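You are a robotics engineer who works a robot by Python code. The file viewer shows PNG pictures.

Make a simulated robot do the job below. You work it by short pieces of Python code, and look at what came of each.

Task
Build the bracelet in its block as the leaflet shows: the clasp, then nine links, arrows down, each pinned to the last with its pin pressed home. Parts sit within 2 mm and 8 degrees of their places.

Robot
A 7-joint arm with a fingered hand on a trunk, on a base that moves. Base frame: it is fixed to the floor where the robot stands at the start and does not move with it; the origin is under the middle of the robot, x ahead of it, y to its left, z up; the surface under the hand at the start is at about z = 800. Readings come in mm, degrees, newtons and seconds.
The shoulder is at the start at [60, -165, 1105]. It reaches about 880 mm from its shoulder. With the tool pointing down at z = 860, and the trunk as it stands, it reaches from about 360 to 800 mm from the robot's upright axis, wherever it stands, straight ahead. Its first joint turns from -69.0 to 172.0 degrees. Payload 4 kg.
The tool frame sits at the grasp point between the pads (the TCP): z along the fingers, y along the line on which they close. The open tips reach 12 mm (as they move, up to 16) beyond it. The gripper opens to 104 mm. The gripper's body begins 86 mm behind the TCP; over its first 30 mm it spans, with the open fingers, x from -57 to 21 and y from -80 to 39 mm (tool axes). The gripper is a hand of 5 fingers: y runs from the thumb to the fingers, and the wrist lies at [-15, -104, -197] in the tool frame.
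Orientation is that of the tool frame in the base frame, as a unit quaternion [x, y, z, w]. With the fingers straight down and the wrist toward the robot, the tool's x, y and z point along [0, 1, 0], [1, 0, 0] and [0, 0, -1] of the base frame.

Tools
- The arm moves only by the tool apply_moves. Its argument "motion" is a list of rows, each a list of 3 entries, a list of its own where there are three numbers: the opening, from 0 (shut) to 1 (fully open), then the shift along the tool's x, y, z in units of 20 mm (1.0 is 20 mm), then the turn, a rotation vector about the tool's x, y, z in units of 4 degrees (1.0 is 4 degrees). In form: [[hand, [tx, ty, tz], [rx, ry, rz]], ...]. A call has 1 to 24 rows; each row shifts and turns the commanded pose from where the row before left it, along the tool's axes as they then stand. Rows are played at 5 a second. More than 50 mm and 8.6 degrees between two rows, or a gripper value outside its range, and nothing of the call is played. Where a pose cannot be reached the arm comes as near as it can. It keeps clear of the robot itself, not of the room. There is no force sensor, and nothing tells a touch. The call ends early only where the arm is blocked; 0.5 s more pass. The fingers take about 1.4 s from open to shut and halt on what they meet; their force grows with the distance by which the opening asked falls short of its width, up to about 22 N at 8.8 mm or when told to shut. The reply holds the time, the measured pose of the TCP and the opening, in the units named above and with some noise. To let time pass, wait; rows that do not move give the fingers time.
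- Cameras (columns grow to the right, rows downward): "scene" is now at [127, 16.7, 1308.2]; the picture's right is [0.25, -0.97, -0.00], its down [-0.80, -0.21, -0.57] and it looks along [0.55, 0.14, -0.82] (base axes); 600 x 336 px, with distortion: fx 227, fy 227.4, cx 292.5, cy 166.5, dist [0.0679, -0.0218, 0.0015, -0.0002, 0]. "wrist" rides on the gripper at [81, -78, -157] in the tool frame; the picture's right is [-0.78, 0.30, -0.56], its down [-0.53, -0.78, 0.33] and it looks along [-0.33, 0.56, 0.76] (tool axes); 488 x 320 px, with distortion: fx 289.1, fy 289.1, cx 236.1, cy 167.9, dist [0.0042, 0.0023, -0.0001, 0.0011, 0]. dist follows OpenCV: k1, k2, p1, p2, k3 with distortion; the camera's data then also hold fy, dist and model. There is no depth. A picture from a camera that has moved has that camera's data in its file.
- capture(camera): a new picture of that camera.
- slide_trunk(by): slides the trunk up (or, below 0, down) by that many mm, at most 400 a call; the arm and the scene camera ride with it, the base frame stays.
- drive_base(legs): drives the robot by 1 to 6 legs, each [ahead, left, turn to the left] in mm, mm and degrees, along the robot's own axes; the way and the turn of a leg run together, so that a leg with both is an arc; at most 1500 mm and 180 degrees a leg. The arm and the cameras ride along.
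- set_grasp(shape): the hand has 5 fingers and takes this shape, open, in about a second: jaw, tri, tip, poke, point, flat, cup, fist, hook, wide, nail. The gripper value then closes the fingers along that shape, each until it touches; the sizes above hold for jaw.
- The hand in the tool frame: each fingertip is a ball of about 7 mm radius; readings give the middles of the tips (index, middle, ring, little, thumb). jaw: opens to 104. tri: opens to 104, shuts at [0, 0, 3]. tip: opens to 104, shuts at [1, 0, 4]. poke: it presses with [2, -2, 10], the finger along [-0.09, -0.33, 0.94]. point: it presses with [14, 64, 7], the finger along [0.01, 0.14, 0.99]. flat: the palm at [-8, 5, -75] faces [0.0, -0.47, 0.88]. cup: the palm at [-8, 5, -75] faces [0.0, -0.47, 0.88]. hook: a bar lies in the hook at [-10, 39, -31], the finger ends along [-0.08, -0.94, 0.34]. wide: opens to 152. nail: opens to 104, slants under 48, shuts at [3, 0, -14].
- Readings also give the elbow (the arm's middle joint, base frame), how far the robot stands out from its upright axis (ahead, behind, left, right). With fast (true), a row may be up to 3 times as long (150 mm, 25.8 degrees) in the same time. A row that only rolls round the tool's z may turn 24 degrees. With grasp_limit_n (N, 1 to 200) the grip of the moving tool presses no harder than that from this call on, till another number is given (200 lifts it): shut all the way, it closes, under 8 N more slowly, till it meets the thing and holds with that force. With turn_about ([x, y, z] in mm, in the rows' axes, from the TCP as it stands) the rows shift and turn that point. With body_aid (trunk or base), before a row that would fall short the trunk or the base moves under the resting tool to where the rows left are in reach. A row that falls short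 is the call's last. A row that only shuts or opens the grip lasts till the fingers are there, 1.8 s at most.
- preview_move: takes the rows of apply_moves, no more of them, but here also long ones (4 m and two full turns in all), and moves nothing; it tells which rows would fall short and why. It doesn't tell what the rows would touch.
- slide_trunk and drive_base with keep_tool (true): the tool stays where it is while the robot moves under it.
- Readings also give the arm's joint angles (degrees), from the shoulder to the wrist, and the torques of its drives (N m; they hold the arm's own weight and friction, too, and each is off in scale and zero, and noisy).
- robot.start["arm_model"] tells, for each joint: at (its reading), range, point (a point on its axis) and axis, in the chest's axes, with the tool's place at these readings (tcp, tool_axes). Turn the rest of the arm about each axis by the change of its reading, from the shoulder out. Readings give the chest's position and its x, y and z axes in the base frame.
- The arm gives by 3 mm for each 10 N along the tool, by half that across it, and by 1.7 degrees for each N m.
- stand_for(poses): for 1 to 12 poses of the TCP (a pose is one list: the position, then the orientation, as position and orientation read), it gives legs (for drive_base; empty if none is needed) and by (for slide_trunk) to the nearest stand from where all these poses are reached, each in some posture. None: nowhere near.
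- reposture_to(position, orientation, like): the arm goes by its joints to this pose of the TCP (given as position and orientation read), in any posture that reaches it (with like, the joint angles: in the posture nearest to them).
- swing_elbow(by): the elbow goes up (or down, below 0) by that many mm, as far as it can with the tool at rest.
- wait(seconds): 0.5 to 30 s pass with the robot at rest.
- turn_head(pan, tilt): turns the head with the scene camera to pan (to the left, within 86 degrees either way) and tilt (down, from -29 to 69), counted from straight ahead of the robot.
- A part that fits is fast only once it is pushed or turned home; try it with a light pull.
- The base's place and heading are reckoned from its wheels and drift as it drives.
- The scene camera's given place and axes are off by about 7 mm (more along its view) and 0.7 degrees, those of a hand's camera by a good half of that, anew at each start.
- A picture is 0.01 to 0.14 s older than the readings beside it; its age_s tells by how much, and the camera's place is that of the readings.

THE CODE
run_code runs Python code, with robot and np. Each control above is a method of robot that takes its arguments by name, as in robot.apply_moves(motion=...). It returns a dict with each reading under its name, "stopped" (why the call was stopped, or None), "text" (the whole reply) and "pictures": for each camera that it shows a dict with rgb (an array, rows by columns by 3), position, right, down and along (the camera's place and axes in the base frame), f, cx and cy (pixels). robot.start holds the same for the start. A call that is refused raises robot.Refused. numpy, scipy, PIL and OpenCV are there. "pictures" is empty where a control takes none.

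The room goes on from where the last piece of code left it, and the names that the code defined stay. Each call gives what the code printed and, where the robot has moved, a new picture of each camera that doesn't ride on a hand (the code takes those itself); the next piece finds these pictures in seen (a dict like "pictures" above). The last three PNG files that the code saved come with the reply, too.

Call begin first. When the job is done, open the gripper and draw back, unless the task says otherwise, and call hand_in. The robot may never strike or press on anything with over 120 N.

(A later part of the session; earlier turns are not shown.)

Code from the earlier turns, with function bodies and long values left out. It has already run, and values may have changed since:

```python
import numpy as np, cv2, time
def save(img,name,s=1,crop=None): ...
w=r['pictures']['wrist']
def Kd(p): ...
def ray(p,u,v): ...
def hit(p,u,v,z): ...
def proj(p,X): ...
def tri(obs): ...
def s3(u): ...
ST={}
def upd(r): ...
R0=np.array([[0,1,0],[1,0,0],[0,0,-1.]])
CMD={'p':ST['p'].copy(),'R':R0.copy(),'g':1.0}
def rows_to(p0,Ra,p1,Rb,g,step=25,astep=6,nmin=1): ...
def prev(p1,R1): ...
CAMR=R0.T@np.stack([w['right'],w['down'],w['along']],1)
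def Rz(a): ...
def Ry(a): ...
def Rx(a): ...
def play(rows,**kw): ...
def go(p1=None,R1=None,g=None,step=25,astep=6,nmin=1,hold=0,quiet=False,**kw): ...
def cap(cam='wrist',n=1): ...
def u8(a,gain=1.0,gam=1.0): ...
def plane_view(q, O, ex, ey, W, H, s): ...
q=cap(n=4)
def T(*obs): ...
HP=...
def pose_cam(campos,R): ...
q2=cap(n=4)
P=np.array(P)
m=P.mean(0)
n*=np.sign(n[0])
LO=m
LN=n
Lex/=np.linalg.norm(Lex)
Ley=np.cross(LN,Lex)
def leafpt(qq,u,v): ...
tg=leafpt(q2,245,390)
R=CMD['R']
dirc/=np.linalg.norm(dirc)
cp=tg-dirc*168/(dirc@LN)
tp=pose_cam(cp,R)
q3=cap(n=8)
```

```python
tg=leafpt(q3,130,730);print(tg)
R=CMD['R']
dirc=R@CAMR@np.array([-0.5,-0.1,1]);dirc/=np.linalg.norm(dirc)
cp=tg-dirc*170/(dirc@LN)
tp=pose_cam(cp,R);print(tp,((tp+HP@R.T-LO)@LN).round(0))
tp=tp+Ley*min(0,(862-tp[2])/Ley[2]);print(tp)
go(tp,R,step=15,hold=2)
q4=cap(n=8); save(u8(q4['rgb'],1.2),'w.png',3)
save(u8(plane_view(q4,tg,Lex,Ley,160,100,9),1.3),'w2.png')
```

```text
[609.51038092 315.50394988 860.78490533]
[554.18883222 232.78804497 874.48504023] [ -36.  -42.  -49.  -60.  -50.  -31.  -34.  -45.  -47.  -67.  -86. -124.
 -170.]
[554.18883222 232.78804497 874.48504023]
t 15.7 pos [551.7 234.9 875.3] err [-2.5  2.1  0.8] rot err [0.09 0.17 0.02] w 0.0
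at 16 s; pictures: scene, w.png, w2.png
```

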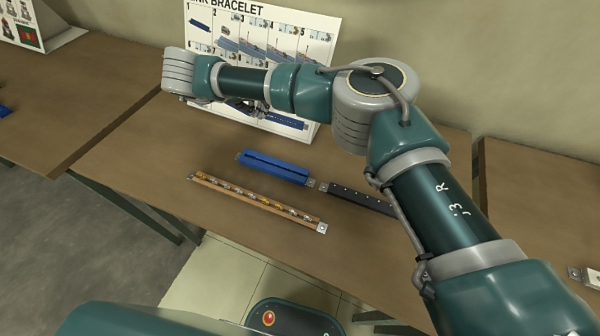

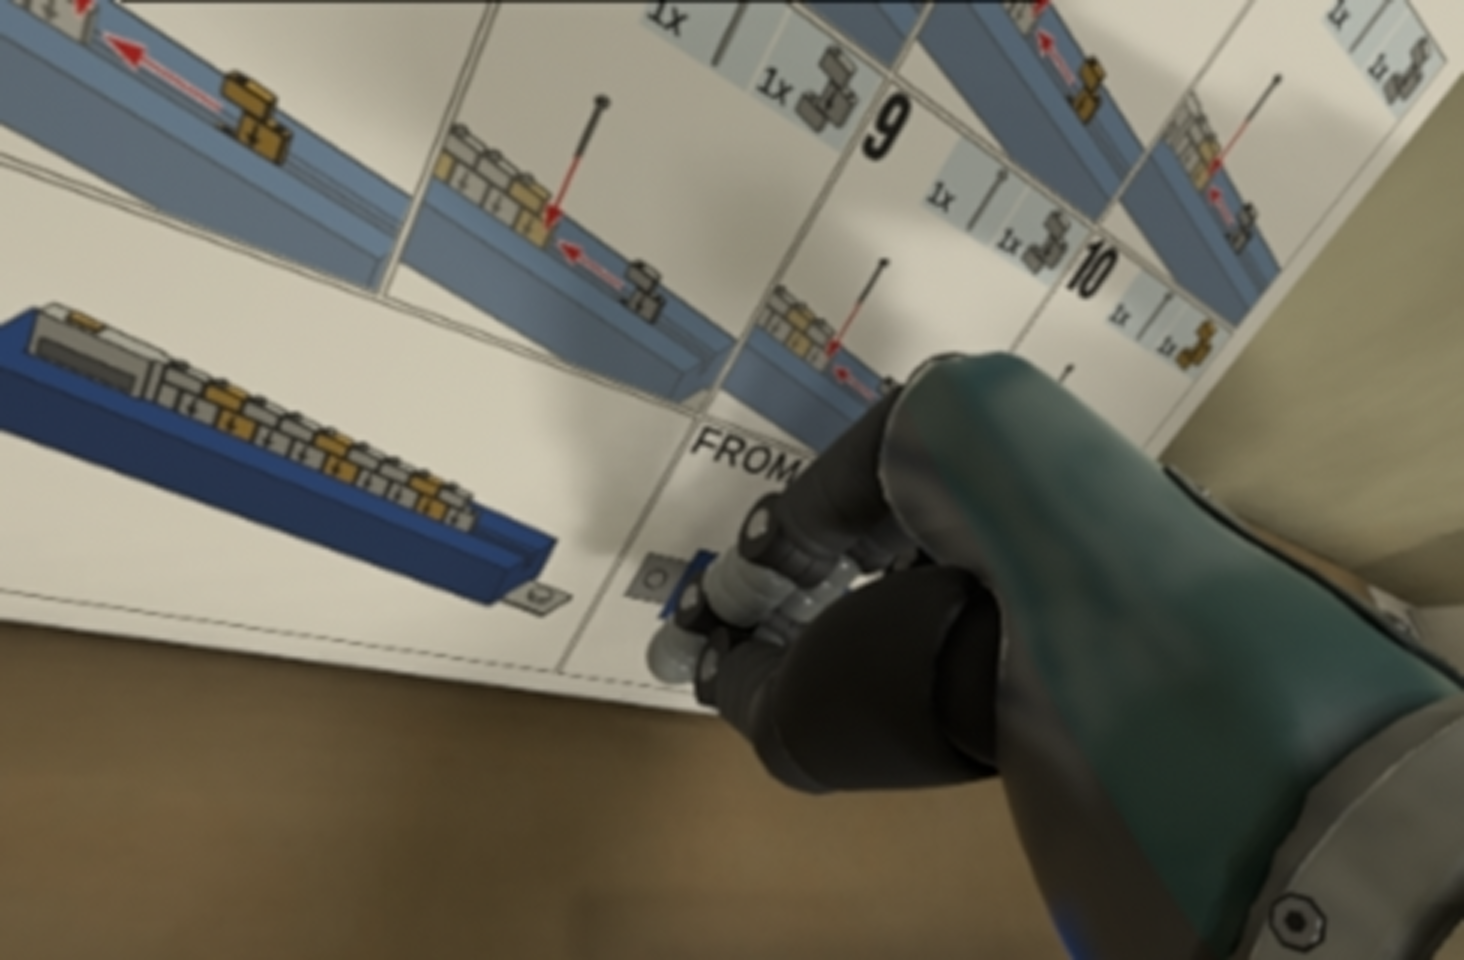

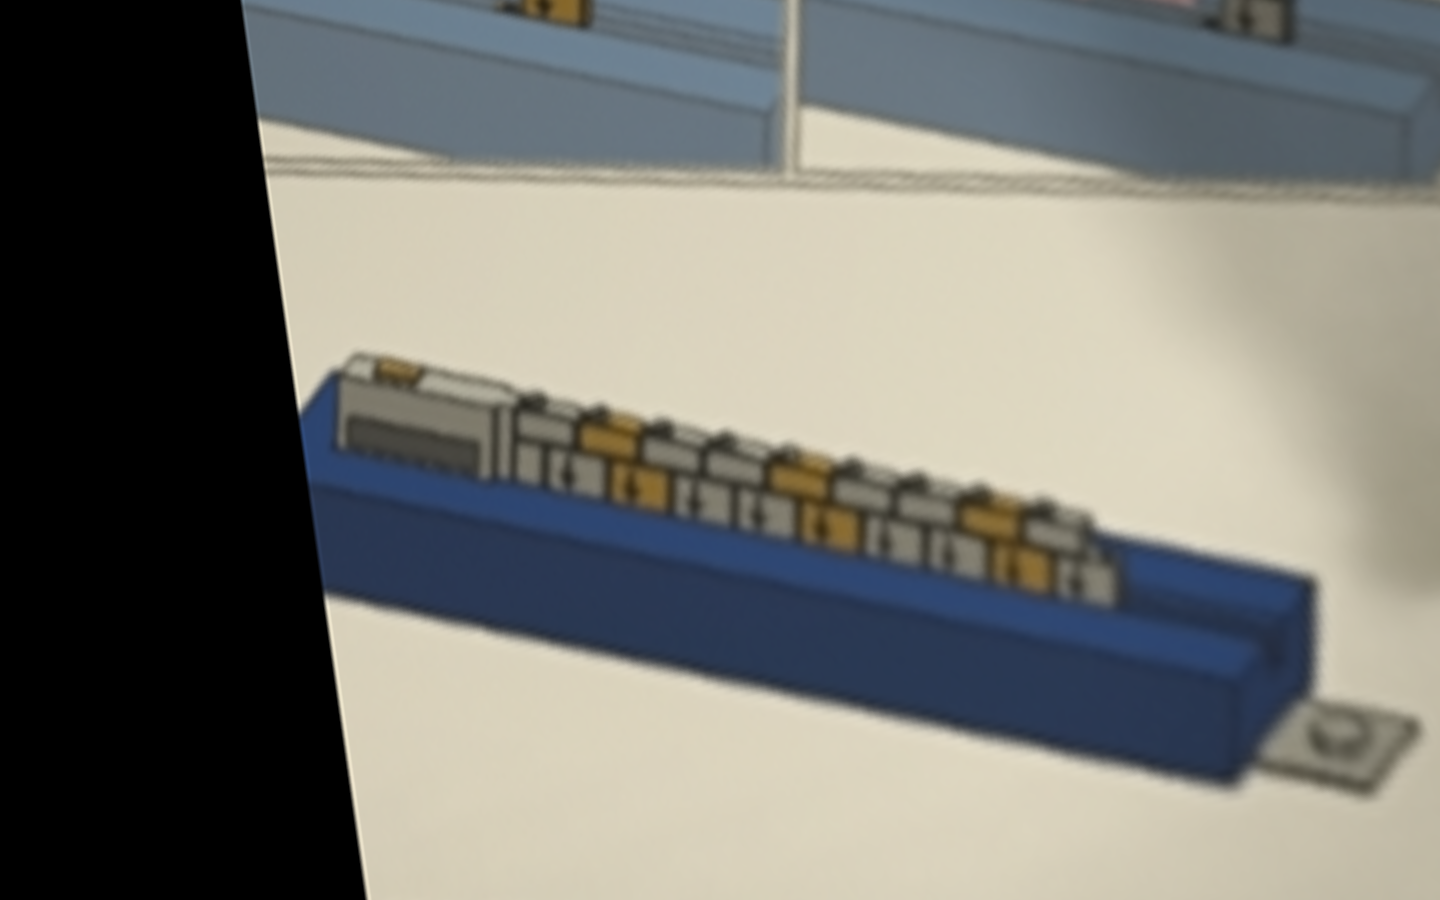

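```python
go([480,200,950],R0)
r=upd(robot.set_grasp(shape='tip'));CMD['g']=1.0;print(r['text'])
r=go([400,80,900],R0,g=0.25,hold=3);print(r['text'])
q5=cap(n=6); save(u8(q5['rgb'],1.2),'w.png',3)
```

```text
t 18.1 pos [476.1 204.  951. ] err [-3.9  4.   1. ] rot err [ 0.24  0.08 -0.16] w 0.0
t: 19.0
position: [476.0, 204.0, 951.0]
orientation: [0.708, 0.706, 0.001, -0.002]
grip_width: 93.3
shape: tip
fingertips: [[1.4, 54.9, 2.8], [-9.2, -4.4, -44.6], [-24.3, -7.5, -53.8], [-35.5, -8.9, -60.2], [-0.2, -56.0, 3.0]]
joint angles: [96.7, -2.3, -87.9, 95.9, -120.0, 95.8, -83.8]
joint torques: [19.51, 1.37, 8.39, -0.33, -0.72, 0.02, 0.27]
elbow: [398.2, -131.1, 1141.5]
trunk travel left (down, up): [-596.0, 314.0]
robot x, y, heading: [0.3, 0.6, -0.1]
stands out: [542.0, 240.0, 240.0, 240.0]
chest position: [2.6, 0.5, 1100.9]
chest axes: [[1.0, 0.0, -0.0027], [0.0, 1.0, 0.0003], [0.0027, -0.0003, 1.0]]
head pan, tilt: [14.6, 55.5]
t 21.2 pos [398.1  83.3 898.8] err [-1.9  3.3 -1.2] rot err [ 0.24  0.08 -0.16] w 24.4
t: 21.2
position: [398.1, 83.3, 898.8]
orientation: [0.708, 0.706, 0.001, -0.002]
grip_width: 24.4
shape: tip
fingertips: [[0.4, 19.5, 4.3], [-8.6, -3.5, -46.8], [-25.1, -7.5, -55.1], [-35.9, -8.1, -62.0], [0.0, -21.2, 3.4]]
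joint angles: [92.9, 15.2, -93.2, 127.4, -123.8, 100.0, -69.8]
joint torques: [17.65, 0.59, 7.88, 0.0, -0.55, 0.21, 0.22]
elbow: [393.4, -235.7, 1118.7]
joints allow a turn about the tool's z of: [290.0, -80.0]
trunk travel left (down, up): [-596.0, 314.0]
robot x, y, heading: [0.3, 0.6, -0.1]
stands out: [460.0, 240.0, 240.0, 301.0]
chest position: [3.4, -0.9, 1100.4]
chest axes: [[1.0, 0.0, -0.0025], [0.0, 1.0, 0.0011], [0.0025, -0.0011, 1.0]]
head pan, tilt: [14.6, 55.5]
at 21 s; pictures: scene, w.png
```

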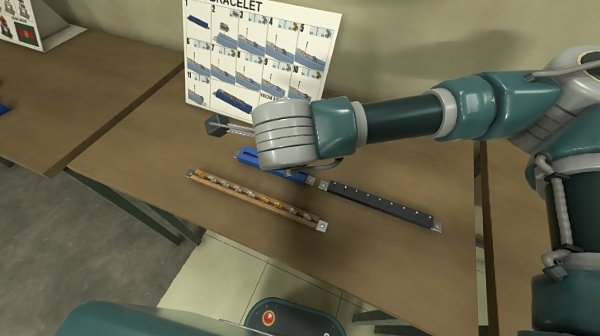

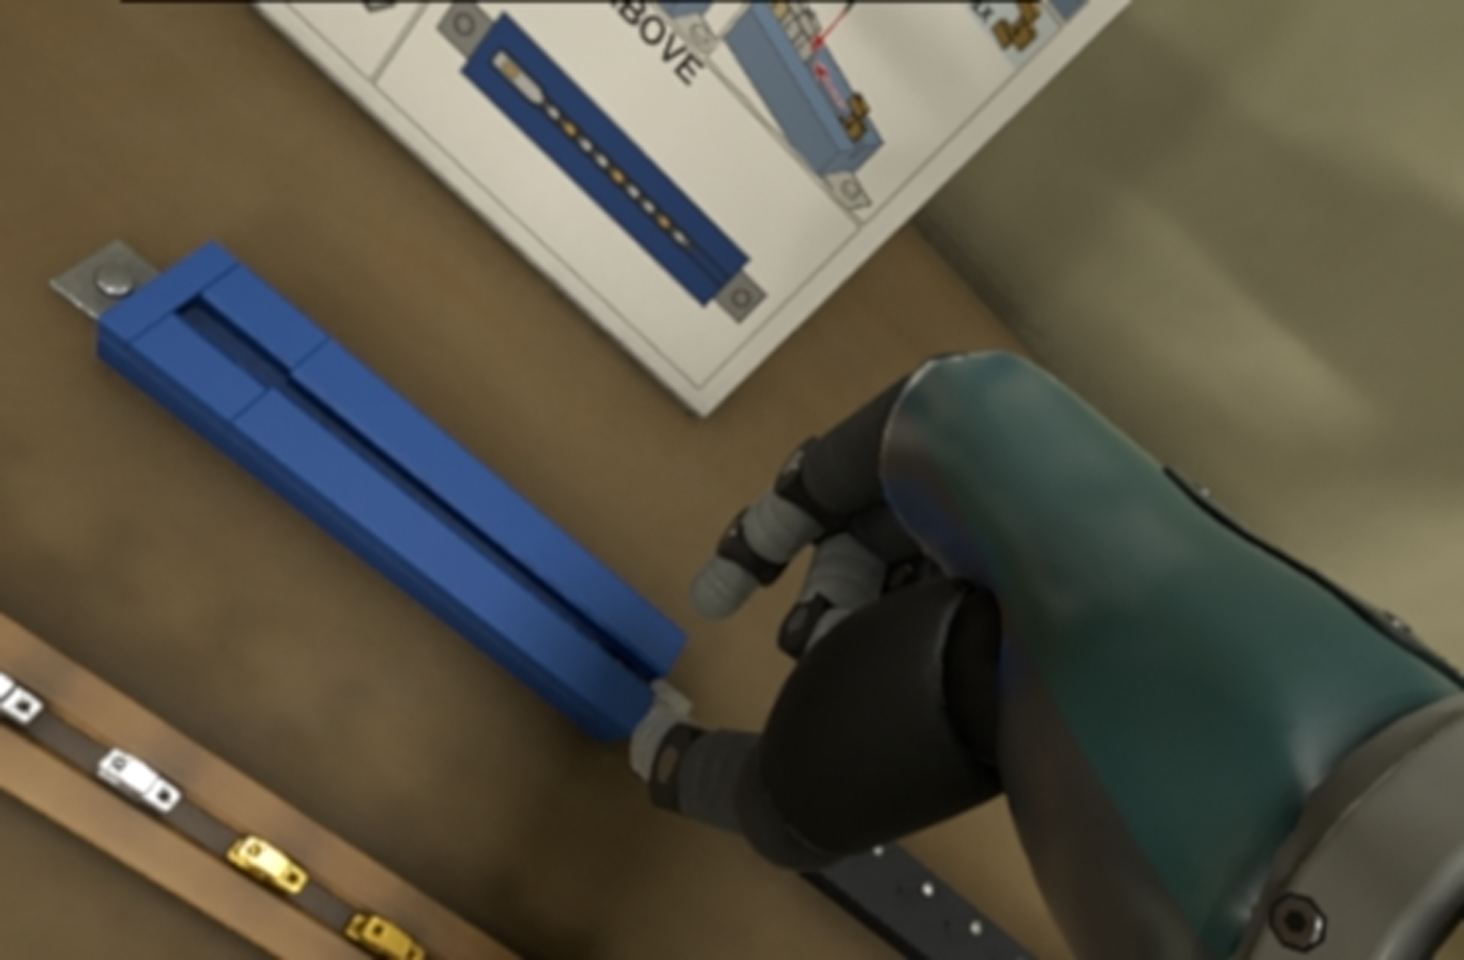

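```python
R=Rz(-8)@Ry(-40)@R0
print(prev([400,30,880],R))
go([410,30,900],R)
go([400,0,870],R,hold=2)
q6=cap(n=6); save(u8(q6['rgb'],1.0),'w.png',3)
```

```text
every row is in reach
fingertips at the last pose, as now bent (base frame): [[417.0, 30.0, 890.0], [365.0, 28.0, 914.0], [355.0, 13.0, 918.0], [349.0, 3.0, 922.0], [385.0, 35.0, 865.0]]
t 23.1 pos [410.8  30.6 900.1] err [0.8 0.6 0.1] rot err [ 0.26 -0.23 -0.1 ] w 23.9
t 24.0 pos [398.    3.2 869.9] err [-2.   3.2 -0.1] rot err [ 0.2   0.01 -0.13] w 23.9
at 24 s; pictures: scene, w.png
```

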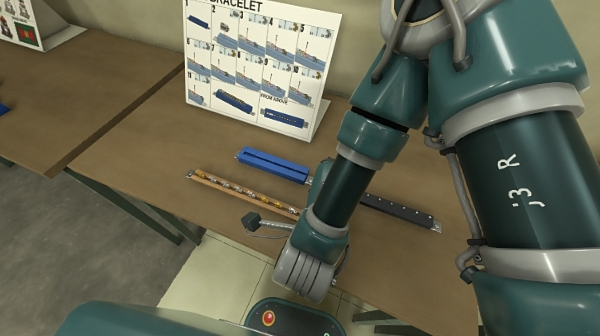

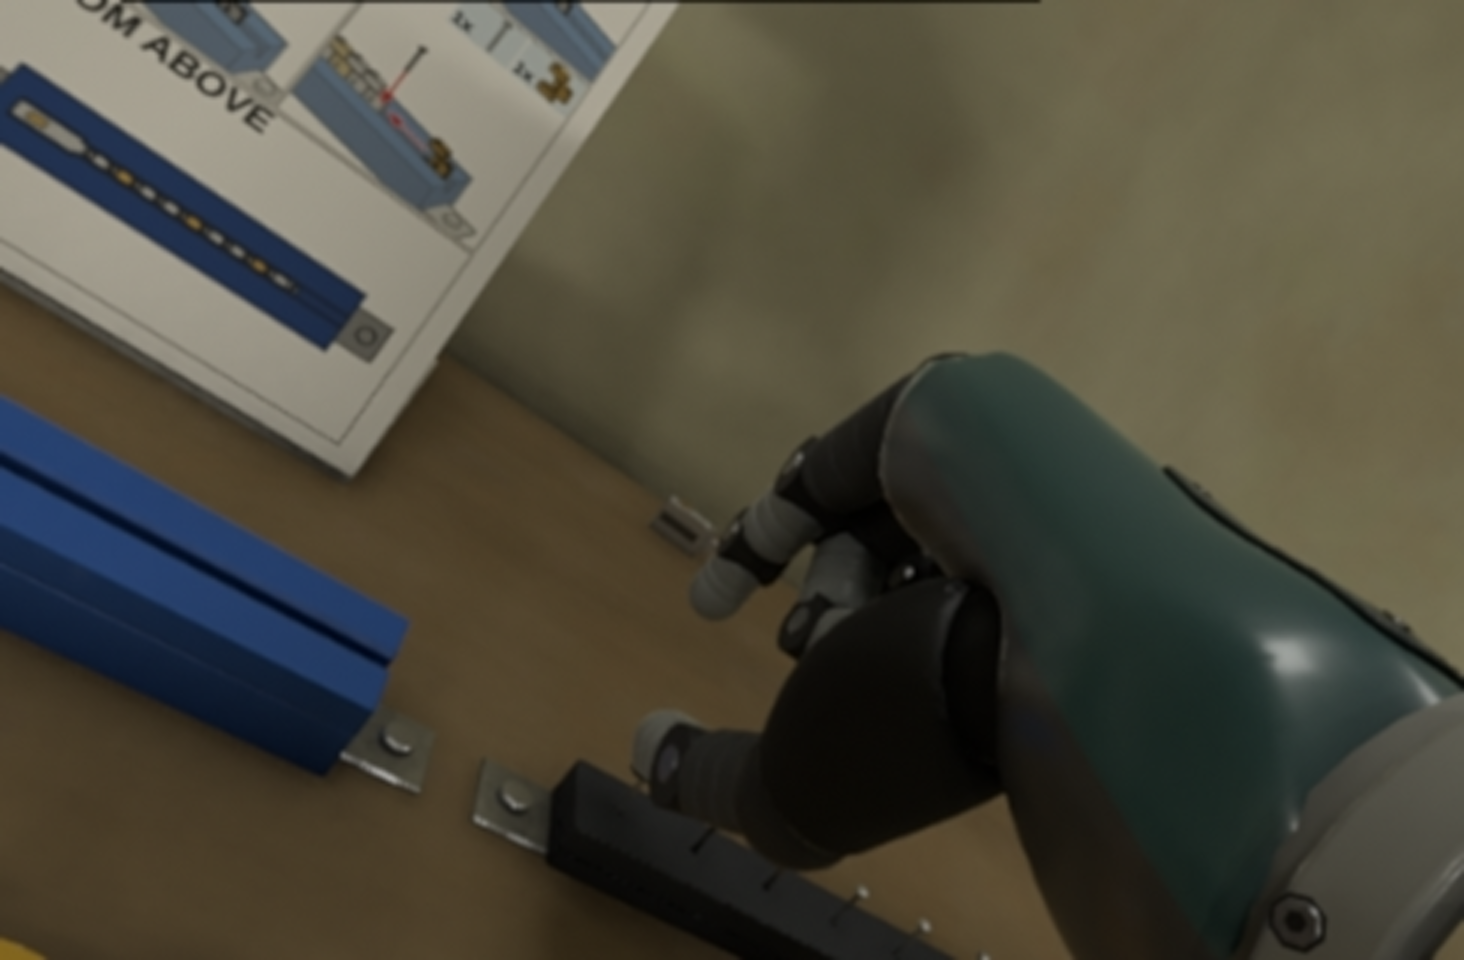

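```python
def view_pose(tg,R,xy,dist):
    d=R@CAMR@np.array([xy[0],xy[1],1.]);d/=np.linalg.norm(d)
    return pose_cam(np.array(tg,float)-d*dist,R),d
R=Rz(10)@Ry(-28)@R0
tp,d=view_pose([335,100,815],R,(-0.45,0.15),190);print(tp,d)
tp[2]=max(tp[2],862)
print(prev(tp,R))
go(CMD['p']+[0,0,25])
go(tp+[0,0,25],R)
go(tp,R,hold=2)
q7=cap(n=6); save(u8(q7['rgb'],1.0),'w.png',3)
```

```text
[357.6690659   33.10603613 849.32513498] [ 0.69372274  0.06254086 -0.71752171]
would fall short: row 6, 7, 10 (row 6: joint 4, 6 at its end (1 is at the shoulder); short by 5.0 mm and 2.0 degrees; the last pose is in reach with the trunk moved by 50.0 mm; with body_aid the robot looks for a place from which the rows are in reach)
fingertips at the last pose, as now bent (base frame): [[376.0, 40.0, 869.0], [333.0, 23.0, 902.0], [329.0, 6.0, 908.0], [328.0, -5.0, 913.0], [340.0, 33.0, 850.0]]
t 24.7 pos [398.4   3.3 894.9] err [-1.6  3.3 -0.1] rot err [ 0.1   0.12 -0.08] w 23.9
t 25.6 pos [390.   12.5 891.5] err [ 32.3 -20.6   4.5] rot err [  0.03  -8.69 -13.09] w 23.9
t 26.4 pos [392.7  12.1 868.5] err [ 35.  -21.    6.5] rot err [  0.09  -8.73 -12.99] w 23.9
at 26 s; pictures: scene, w.png
```

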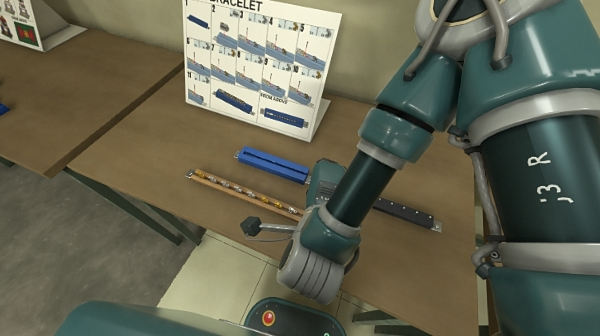

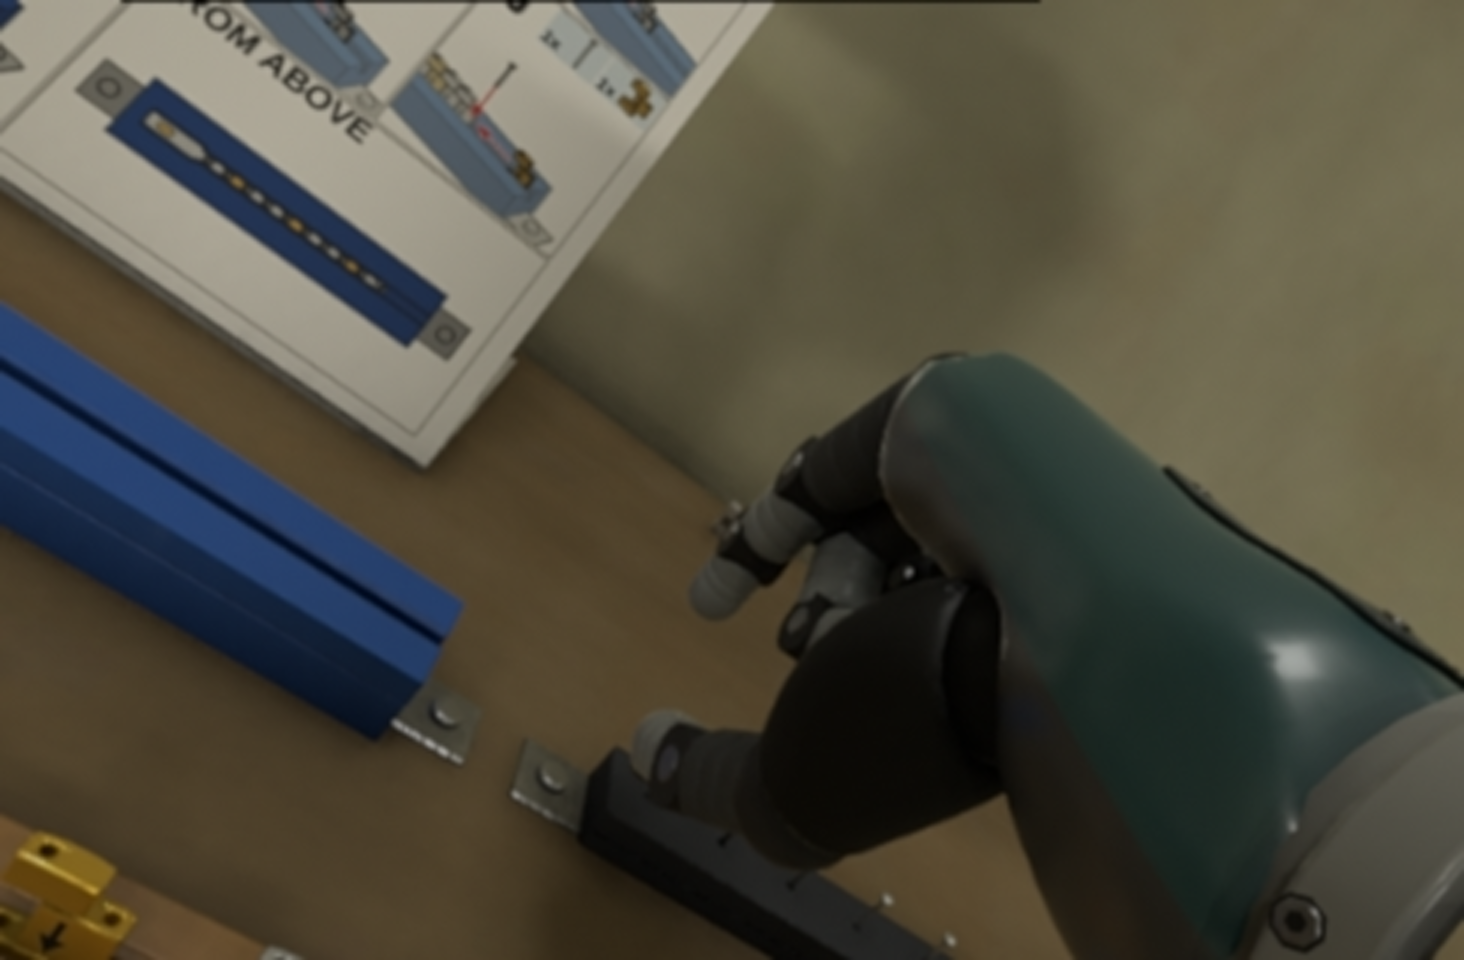

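```python
print(ST['r']['text'])
CMD['p']=ST['p'].copy();CMD['R']=ST['R'].copy()
class Short(Exception): pass
def play(rows,**kw):
    r=None
    for i in range(0,len(rows),24):
        r=upd(robot.apply_moves(motion=rows[i:i+24],**kw))
        if r['stopped'] or 'short' in r['text']:
            print('STOPPED',r['stopped']); print(r['text'])
            CMD['p']=ST['p'].copy();CMD['R']=ST['R'].copy()
            raise Short()
    return r
go(CMD['p']+[20,0,60])
r=go([450,20,960],R0,hold=1);print(r['text'])
ims=[]
for pan,tilt in [(80,50),(-80,50)]:
    robot.turn_head(pan=pan,tilt=tilt); ims.append(cap('scene')['rgb'])
robot.turn_head(pan=10,tilt=55)
save(np.vstack(ims),'s.png',1.5)
```

```text
t: 26.4
position: [392.7, 12.1, 868.5]
orientation: [0.688, 0.654, 0.214, 0.231]
grip_width: 23.9
shape: tip
fingertips: [[0.4, 19.5, 4.3], [-8.6, -3.5, -46.8], [-25.1, -7.5, -55.1], [-35.9, -8.1, -62.0], [0.0, -21.2, 3.4]]
joint angles: [109.6, -9.0, -136.9, 141.5, -144.0, 115.6, -17.3]
joint torques: [15.27, 2.03, 3.13, 1.11, -0.25, 0.79, 0.29]
elbow: [379.3, -98.3, 1196.6]
joints allow a turn about the tool's z of: [270.0, -10.0]
trunk travel left (down, up): [-596.0, 314.0]
robot x, y, heading: [0.3, 0.6, -0.1]
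stands out: [461.0, 240.0, 240.0, 240.0]
chest position: [2.8, -1.4, 1100.9]
chest axes: [[1.0, 0.0, -0.002], [0.0, 1.0, 0.0008], [0.002, -0.0008, 1.0]]
head pan, tilt: [14.6, 55.5]
t 27.5 pos [413.1  12.5 927.6] err [ 0.4  0.4 -0.9] rot err [-0.05  0.1  -0.1 ] w 23.9
t 29.2 pos [452.1  22.8 957.4] err [ 2.1  2.8 -2.6] rot err [0.   0.16 0.08] w 23.9
t: 29.2
position: [452.1, 22.8, 957.4]
orientation: [0.707, 0.708, -0.001, -0.001]
grip_width: 23.9
shape: tip
fingertips: [[0.4, 19.5, 4.3], [-8.6, -3.5, -46.8], [-25.1, -7.5, -55.1], [-35.9, -8.1, -62.0], [0.0, -21.2, 3.4]]
joint angles: [125.9, 24.2, -114.3, 125.6, -105.8, 70.7, -75.9]
joint torques: [15.75, 0.98, 6.85, -1.75, -0.62, 0.12, 0.23]
elbow: [321.8, -286.0, 1279.5]
joints allow a turn about the tool's z of: [290.0, -60.0]
trunk travel left (down, up): [-596.0, 314.0]
robot x, y, heading: [0.3, 0.6, -0.1]
stands out: [496.0, 240.0, 240.0, 361.0]
chest position: [2.4, -1.2, 1097.9]
chest axes: [[1.0, 0.0, -0.0026], [0.0, 1.0, 0.0016], [0.0026, -0.0016, 1.0]]
head pan, tilt: [14.6, 55.5]
at 36 s; pictures: scene, s.png
```

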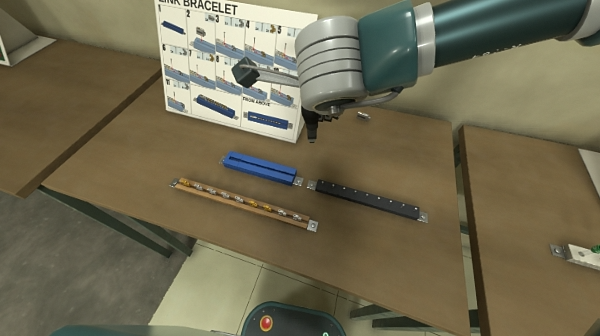

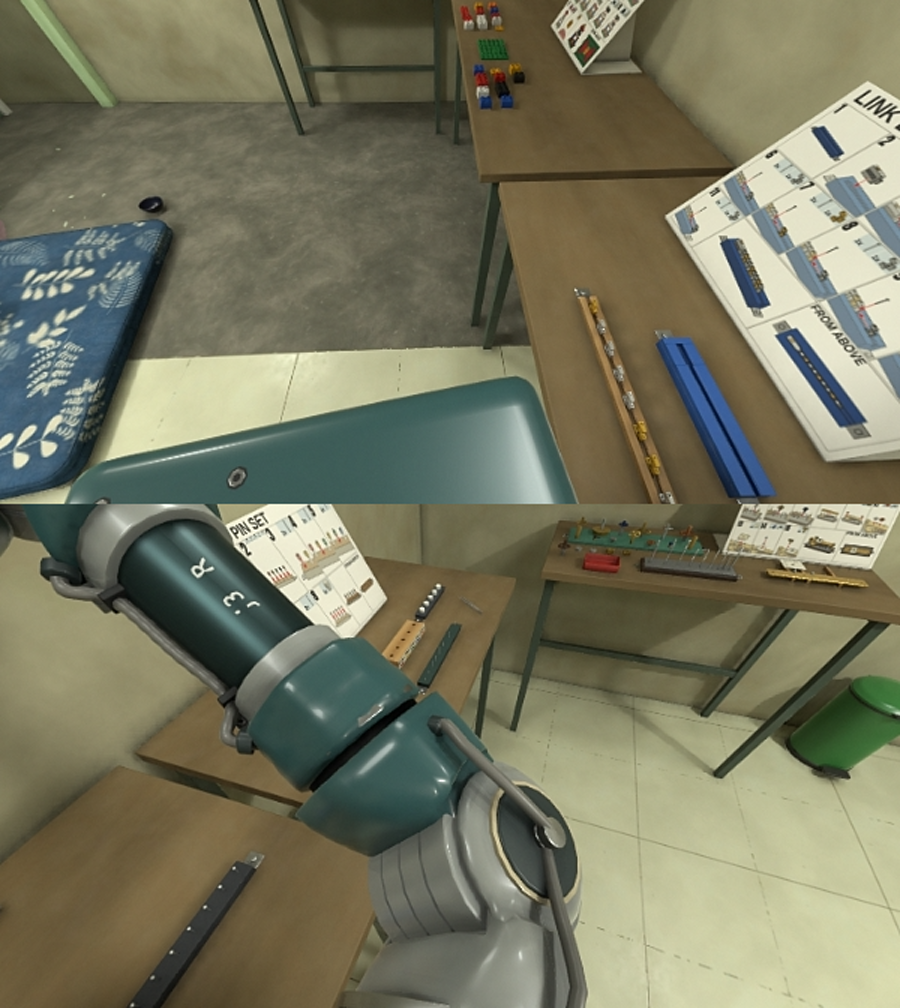

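```python
r=upd(robot.drive_base(legs=[[-90,120,0]]));print(r['text'])
CMD['p']=ST['p'].copy();CMD['R']=ST['R'].copy()
```

```text
t: 37.7
position: [361.2, 142.9, 957.8]
orientation: [0.705, 0.709, -0.001, 0.0]
grip_width: 23.9
shape: tip
fingertips: [[0.4, 19.5, 4.3], [-8.6, -3.5, -46.8], [-25.1, -7.5, -55.1], [-35.9, -8.1, -62.0], [0.0, -21.2, 3.4]]
joint angles: [125.9, 24.2, -114.3, 125.8, -106.0, 70.7, -75.5]
joint torques: [15.89, 0.98, 6.11, -2.11, -0.68, 0.04, 0.24]
elbow: [234.5, -169.0, 1279.9]
trunk travel left (down, up): [-594.0, 316.0]
robot x, y, heading: [-91.1, 117.6, 0.2]
stands out: [495.0, 240.0, 240.0, 360.0]
chest position: [-87.1, 118.3, 1099.2]
chest axes: [[1.0, 0.0022, -0.0021], [-0.0022, 1.0, 0.0012], [0.0021, -0.0012, 1.0]]
head pan, tilt: [10.0, 55.1]
at 38 s; pictures: scene
```

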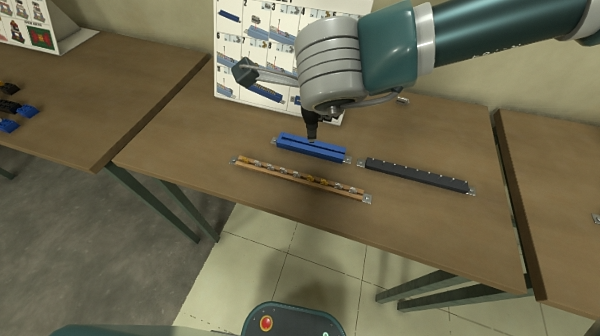

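```python
R=Rz(0)@Ry(-25)@R0
tp,d=view_pose([335,100,815],R,(-0.45,0.15),190);print(tp,d)
tp[2]=max(tp[2],858)
t=prev(tp,R);print(t)
assert 'every row' in t
go(tp+[0,0,25],R)
go(tp,R,hold=2)
for i in range(5):
    r=robot.wait(seconds=0.5); c=robot.capture(camera='wrist')['pictures']['wrist'];print(r['t'],r['position'],r['orientation'],c['position'],c['along'],c['right'])
q7=cap(n=6); save(u8(q7['rgb'],1.0),'w.png',3)
```

```text
[347.49041985  30.18586377 848.71764577] [ 0.65554029 -0.05887297 -0.75286181]
would fall short: row 8, 9, 10 (row 8: joint 4 at its end (1 is at the shoulder); short by 7.0 mm and 1.0 degrees; the last pose is in reach with the trunk moved by 50.0 mm; with body_aid the robot looks for a place from which the rows are in reach)
fingertips at the last pose, as now bent (base frame): [[367.0, 30.0, 863.0], [323.0, 21.0, 899.0], [317.0, 5.0, 905.0], [314.0, -6.0, 910.0], [329.0, 30.0, 846.0]]
Traceback (most recent call last):
  File "code16", line 6, in <module>
    assert 'every row' in t
           ^^^^^^^^^^^^^^^^
AssertionError
at 38 s; pictures: scene
```

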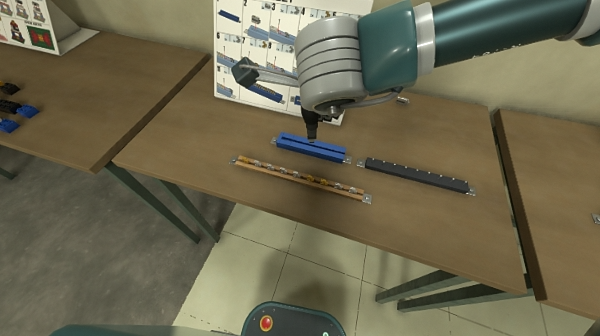

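```python
r=upd(robot.slide_trunk(by=90));print(r['text'])
CMD['p']=ST['p'].copy();CMD['R']=ST['R'].copy()
t=prev(tp,R);print(t)
assert 'every row' in t
go(tp+[0,0,25],R)
r=go(tp,R,hold=2);print(r['text'])
for i in range(5):
    r=robot.wait(seconds=0.5); c=robot.capture(camera='wrist')['pictures']['wrist'];print(r['t'],r['position'],r['orientation'],c['position'],c['along'],c['right'])
q7=cap(n=6); save(u8(q7['rgb'],1.0),'w.png',3)
```

```text
t: 39.3
position: [360.2, 142.4, 1046.9]
orientation: [0.705, 0.709, -0.001, -0.001]
grip_width: 23.9
shape: tip
fingertips: [[0.4, 19.5, 4.3], [-8.6, -3.5, -46.8], [-25.1, -7.5, -55.1], [-35.9, -8.1, -62.0], [0.0, -21.2, 3.4]]
joint angles: [125.9, 24.2, -114.1, 125.7, -105.7, 70.8, -75.7]
joint torques: [16.72, 0.97, 6.72, -1.99, -0.55, 0.2, 0.18]
elbow: [233.1, -168.0, 1367.3]
trunk travel left (down, up): [-684.0, 226.0]
robot x, y, heading: [-91.4, 118.0, 0.2]
stands out: [496.0, 240.0, 240.0, 361.0]
chest position: [-87.7, 119.2, 1186.8]
chest axes: [[1.0, 0.0021, -0.0025], [-0.0021, 1.0, 0.0016], [0.0025, -0.0016, 1.0]]
head pan, tilt: [10.0, 55.1]
would fall short: row 9, 10 (row 9: joint 3, 5 at its end (1 is at the shoulder); short by 24.0 mm and 3.0 degrees; another posture of the arm reaches the last pose; with body_aid the robot looks for a place from which the rows are in reach)
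fingertips at the last pose, as now bent (base frame): [[368.0, 31.0, 864.0], [325.0, 22.0, 900.0], [319.0, 6.0, 906.0], [315.0, -5.0, 911.0], [331.0, 31.0, 847.0]]
Traceback (most recent call last):
  File "code17", line 5, in <module>
    assert 'every row' in t
           ^^^^^^^^^^^^^^^^
AssertionError
at 39 s; pictures: scene
```

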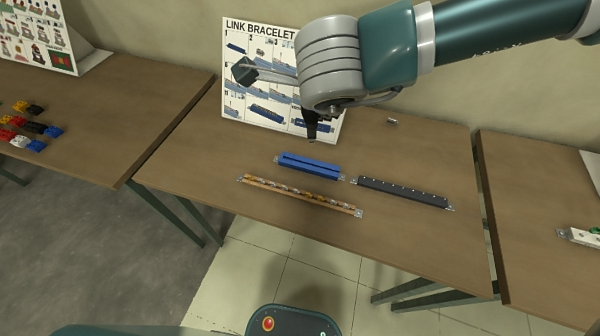

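```python
for yaw in (0,20,40):
  for pit in (-25,-15,-5):
    R=Rz(yaw)@Ry(pit)@R0
    out=[]
    for tgt in ([328,50,815],[365,300,815]):
        tp,d=view_pose(tgt,R,(-0.3,-0.15),215)
        out.append((tp.round(0),d.round(2),prev(tp,R)[:40].split('\n')[0]))
    print(yaw,pit,out)
```

```text
0 -25 [(array([282., -27., 818.]), array([ 0.85, -0.02, -0.52]), 'would fall short: row 5, 6, 7, 8, 9, 10 '), (array([319., 223., 818.]), array([ 0.85, -0.02, -0.52]), 'every row is in reach')]
0 -15 [(array([283., -27., 826.]), array([ 0.75, -0.02, -0.66]), 'would fall short: row 6, 7, 8, 9, 10 (ro'), (array([320., 223., 826.]), array([ 0.75, -0.02, -0.66]), 'every row is in reach')]
0 -5 [(array([285., -27., 833.]), array([ 0.62, -0.02, -0.78]), 'would fall short: row 9, 10 (row 9: join'), (array([322., 223., 833.]), array([ 0.62, -0.02, -0.78]), 'every row is in reach')]
20 -25 [(array([311., -38., 818.]), array([ 0.81,  0.27, -0.52]), 'would fall short: row 6, 7, 8, 9, 10 (ro'), (array([348., 212., 818.]), array([ 0.81,  0.27, -0.52]), 'would fall short: row 9, 10 (row 9: join')]
20 -15 [(array([312., -38., 826.]), array([ 0.71,  0.24, -0.66]), 'would fall short: row 7 (row 7: joint 4,'), (array([349., 212., 826.]), array([ 0.71,  0.24, -0.66]), 'every row is in reach')]
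20 -5 [(array([314., -37., 833.]), array([ 0.59,  0.19, -0.78]), 'every row is in reach'), (array([351., 213., 833.]), array([ 0.59,  0.19, -0.78]), 'every row is in reach')]
40 -25 [(array([342., -39., 818.]), array([ 0.67,  0.53, -0.52]), 'every row is in reach'), (array([379., 211., 818.]), array([ 0.67,  0.53, -0.52]), 'would fall short: row 7, 8, 9, 10 (row 7')]
40 -15 [(array([343., -38., 826.]), array([ 0.59,  0.47, -0.66]), 'every row is in reach'), (array([380., 212., 826.]), array([ 0.59,  0.47, -0.66]), 'would fall short: row 10 (row 10: joint ')]
40 -5 [(array([345., -36., 833.]), array([ 0.49,  0.39, -0.78]), 'every row is in reach'), (array([382., 214., 833.]), array([ 0.49,  0.39, -0.78]), 'every row is in reach')]
at 39 s; pictures: scene
```

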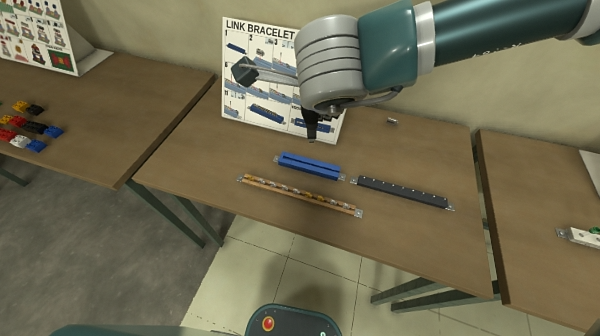

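```python
R=Rz(-10)@Ry(-20)@R0
tp=np.array([345,215,862.])
t=prev(tp,R);print(t)
assert 'every row' in t
go(tp+[0,0,25],R)
r=go(tp,R,hold=2);print(r['text'])
for i in range(5):
    r=robot.wait(seconds=0.5); c=robot.capture(camera='wrist')['pictures']['wrist'];print(r['t'],r['position'],r['orientation'],c['position'],c['along'],c['right'])
q7=cap(n=6); save(u8(q7['rgb'],1.0),'w.png',3)
```

```text
every row is in reach
fingertips at the last pose, as now bent (base frame): [[366.0, 212.0, 866.0], [325.0, 210.0, 906.0], [317.0, 195.0, 912.0], [312.0, 185.0, 917.0], [328.0, 219.0, 853.0]]
t 41.6 pos [345.8 214.6 891.5] err [ 0.8 -0.4  4.5] rot err [-0.03  0.06 -0.05] w 23.9
t 42.3 pos [343.7 214.5 865.2] err [-1.3 -0.5  3.2] rot err [0.11 0.04 0.05] w 23.9
t: 42.3
position: [343.7, 214.5, 865.2]
orientation: [0.754, 0.633, 0.112, 0.132]
grip_width: 23.9
shape: tip
fingertips: [[0.4, 19.5, 4.3], [-8.6, -3.5, -46.8], [-25.1, -7.5, -55.1], [-35.9, -8.1, -62.0], [0.0, -21.2, 3.4]]
joint angles: [91.7, -1.8, -121.8, 117.5, -143.8, 103.7, -41.6]
joint torques: [16.31, 0.12, 5.81, 0.48, -0.67, 0.51, 0.25]
elbow: [310.2, -15.7, 1174.7]
joints allow a turn about the tool's z of: [280.0, -50.0]
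trunk travel left (down, up): [-684.0, 226.0]
robot x, y, heading: [-91.3, 118.0, 0.2]
stands out: [469.0, 240.0, 240.0, 240.0]
chest position: [-87.0, 119.8, 1175.4]
chest axes: [[1.0, 0.0021, -0.0023], [-0.0021, 1.0, 0.0005], [0.0023, -0.0005, 1.0]]
head pan, tilt: [10.0, 55.1]
42.8 [344.0, 214.9, 864.8] [0.754, 0.633, 0.112, 0.132] [233.5 316.5 986.7] [ 0.7114 -0.4654 -0.5266] [-0.0475 -0.7793  0.6248]
43.3 [344.0, 215.0, 864.8] [0.754, 0.633, 0.112, 0.132] [233.5 316.6 986.7] [ 0.7114 -0.4654 -0.5266] [-0.0474 -0.7794  0.6248]
43.8 [344.0, 215.0, 864.8] [0.754, 0.633, 0.112, 0.132] [233.5 316.6 986.7] [ 0.7114 -0.4653 -0.5266] [-0.0474 -0.7794  0.6248]
44.4 [344.1, 214.9, 864.8] [0.754, 0.633, 0.112, 0.132] [233.5 316.5 986.7] [ 0.7114 -0.4654 -0.5266] [-0.0475 -0.7793  0.6248]
44.9 [344.1, 214.9, 864.8] [0.754, 0.633, 0.112, 0.132] [233.6 316.5 986.7] [ 0.7114 -0.4654 -0.5266] [-0.0475 -0.7794  0.6248]
at 45 s; pictures: scene, w.png
```

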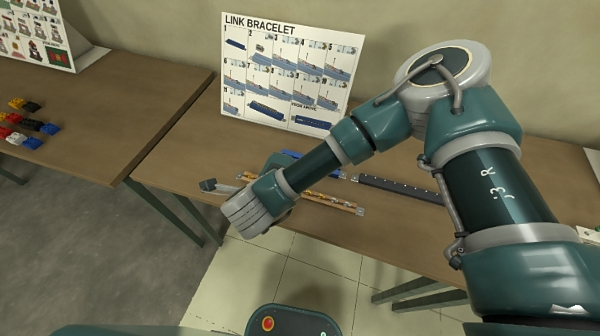

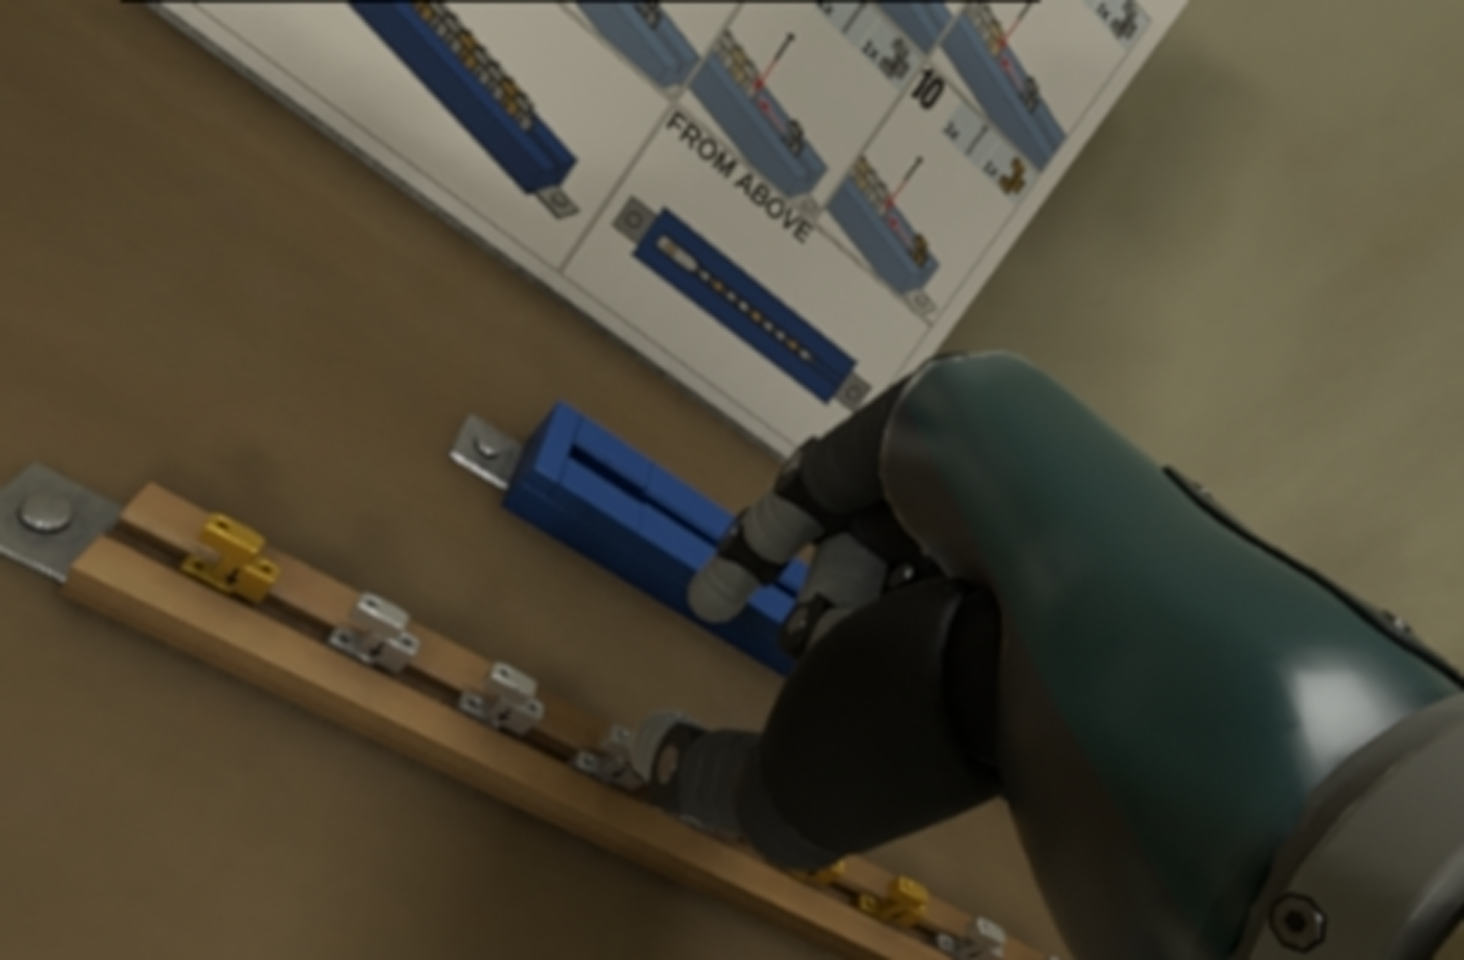

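```python
save(u8(q7['rgb'],1.5),'w2.png',8,crop=(50,160,220,275))
go([370,170,862],hold=2)
q8=cap(n=8); save(u8(q8['rgb'],1.0),'w.png',3)
save(u8(q8['rgb'],1.5),'w3.png',7,crop=(0,170,200,320))
```

```text
t 46.1 pos [371.1 169.5 863.4] err [ 1.1 -0.5  1.4] rot err [0.11 0.04 0.05] w 23.9
at 46 s; pictures: scene, w2.png, w.png, w3.png
```

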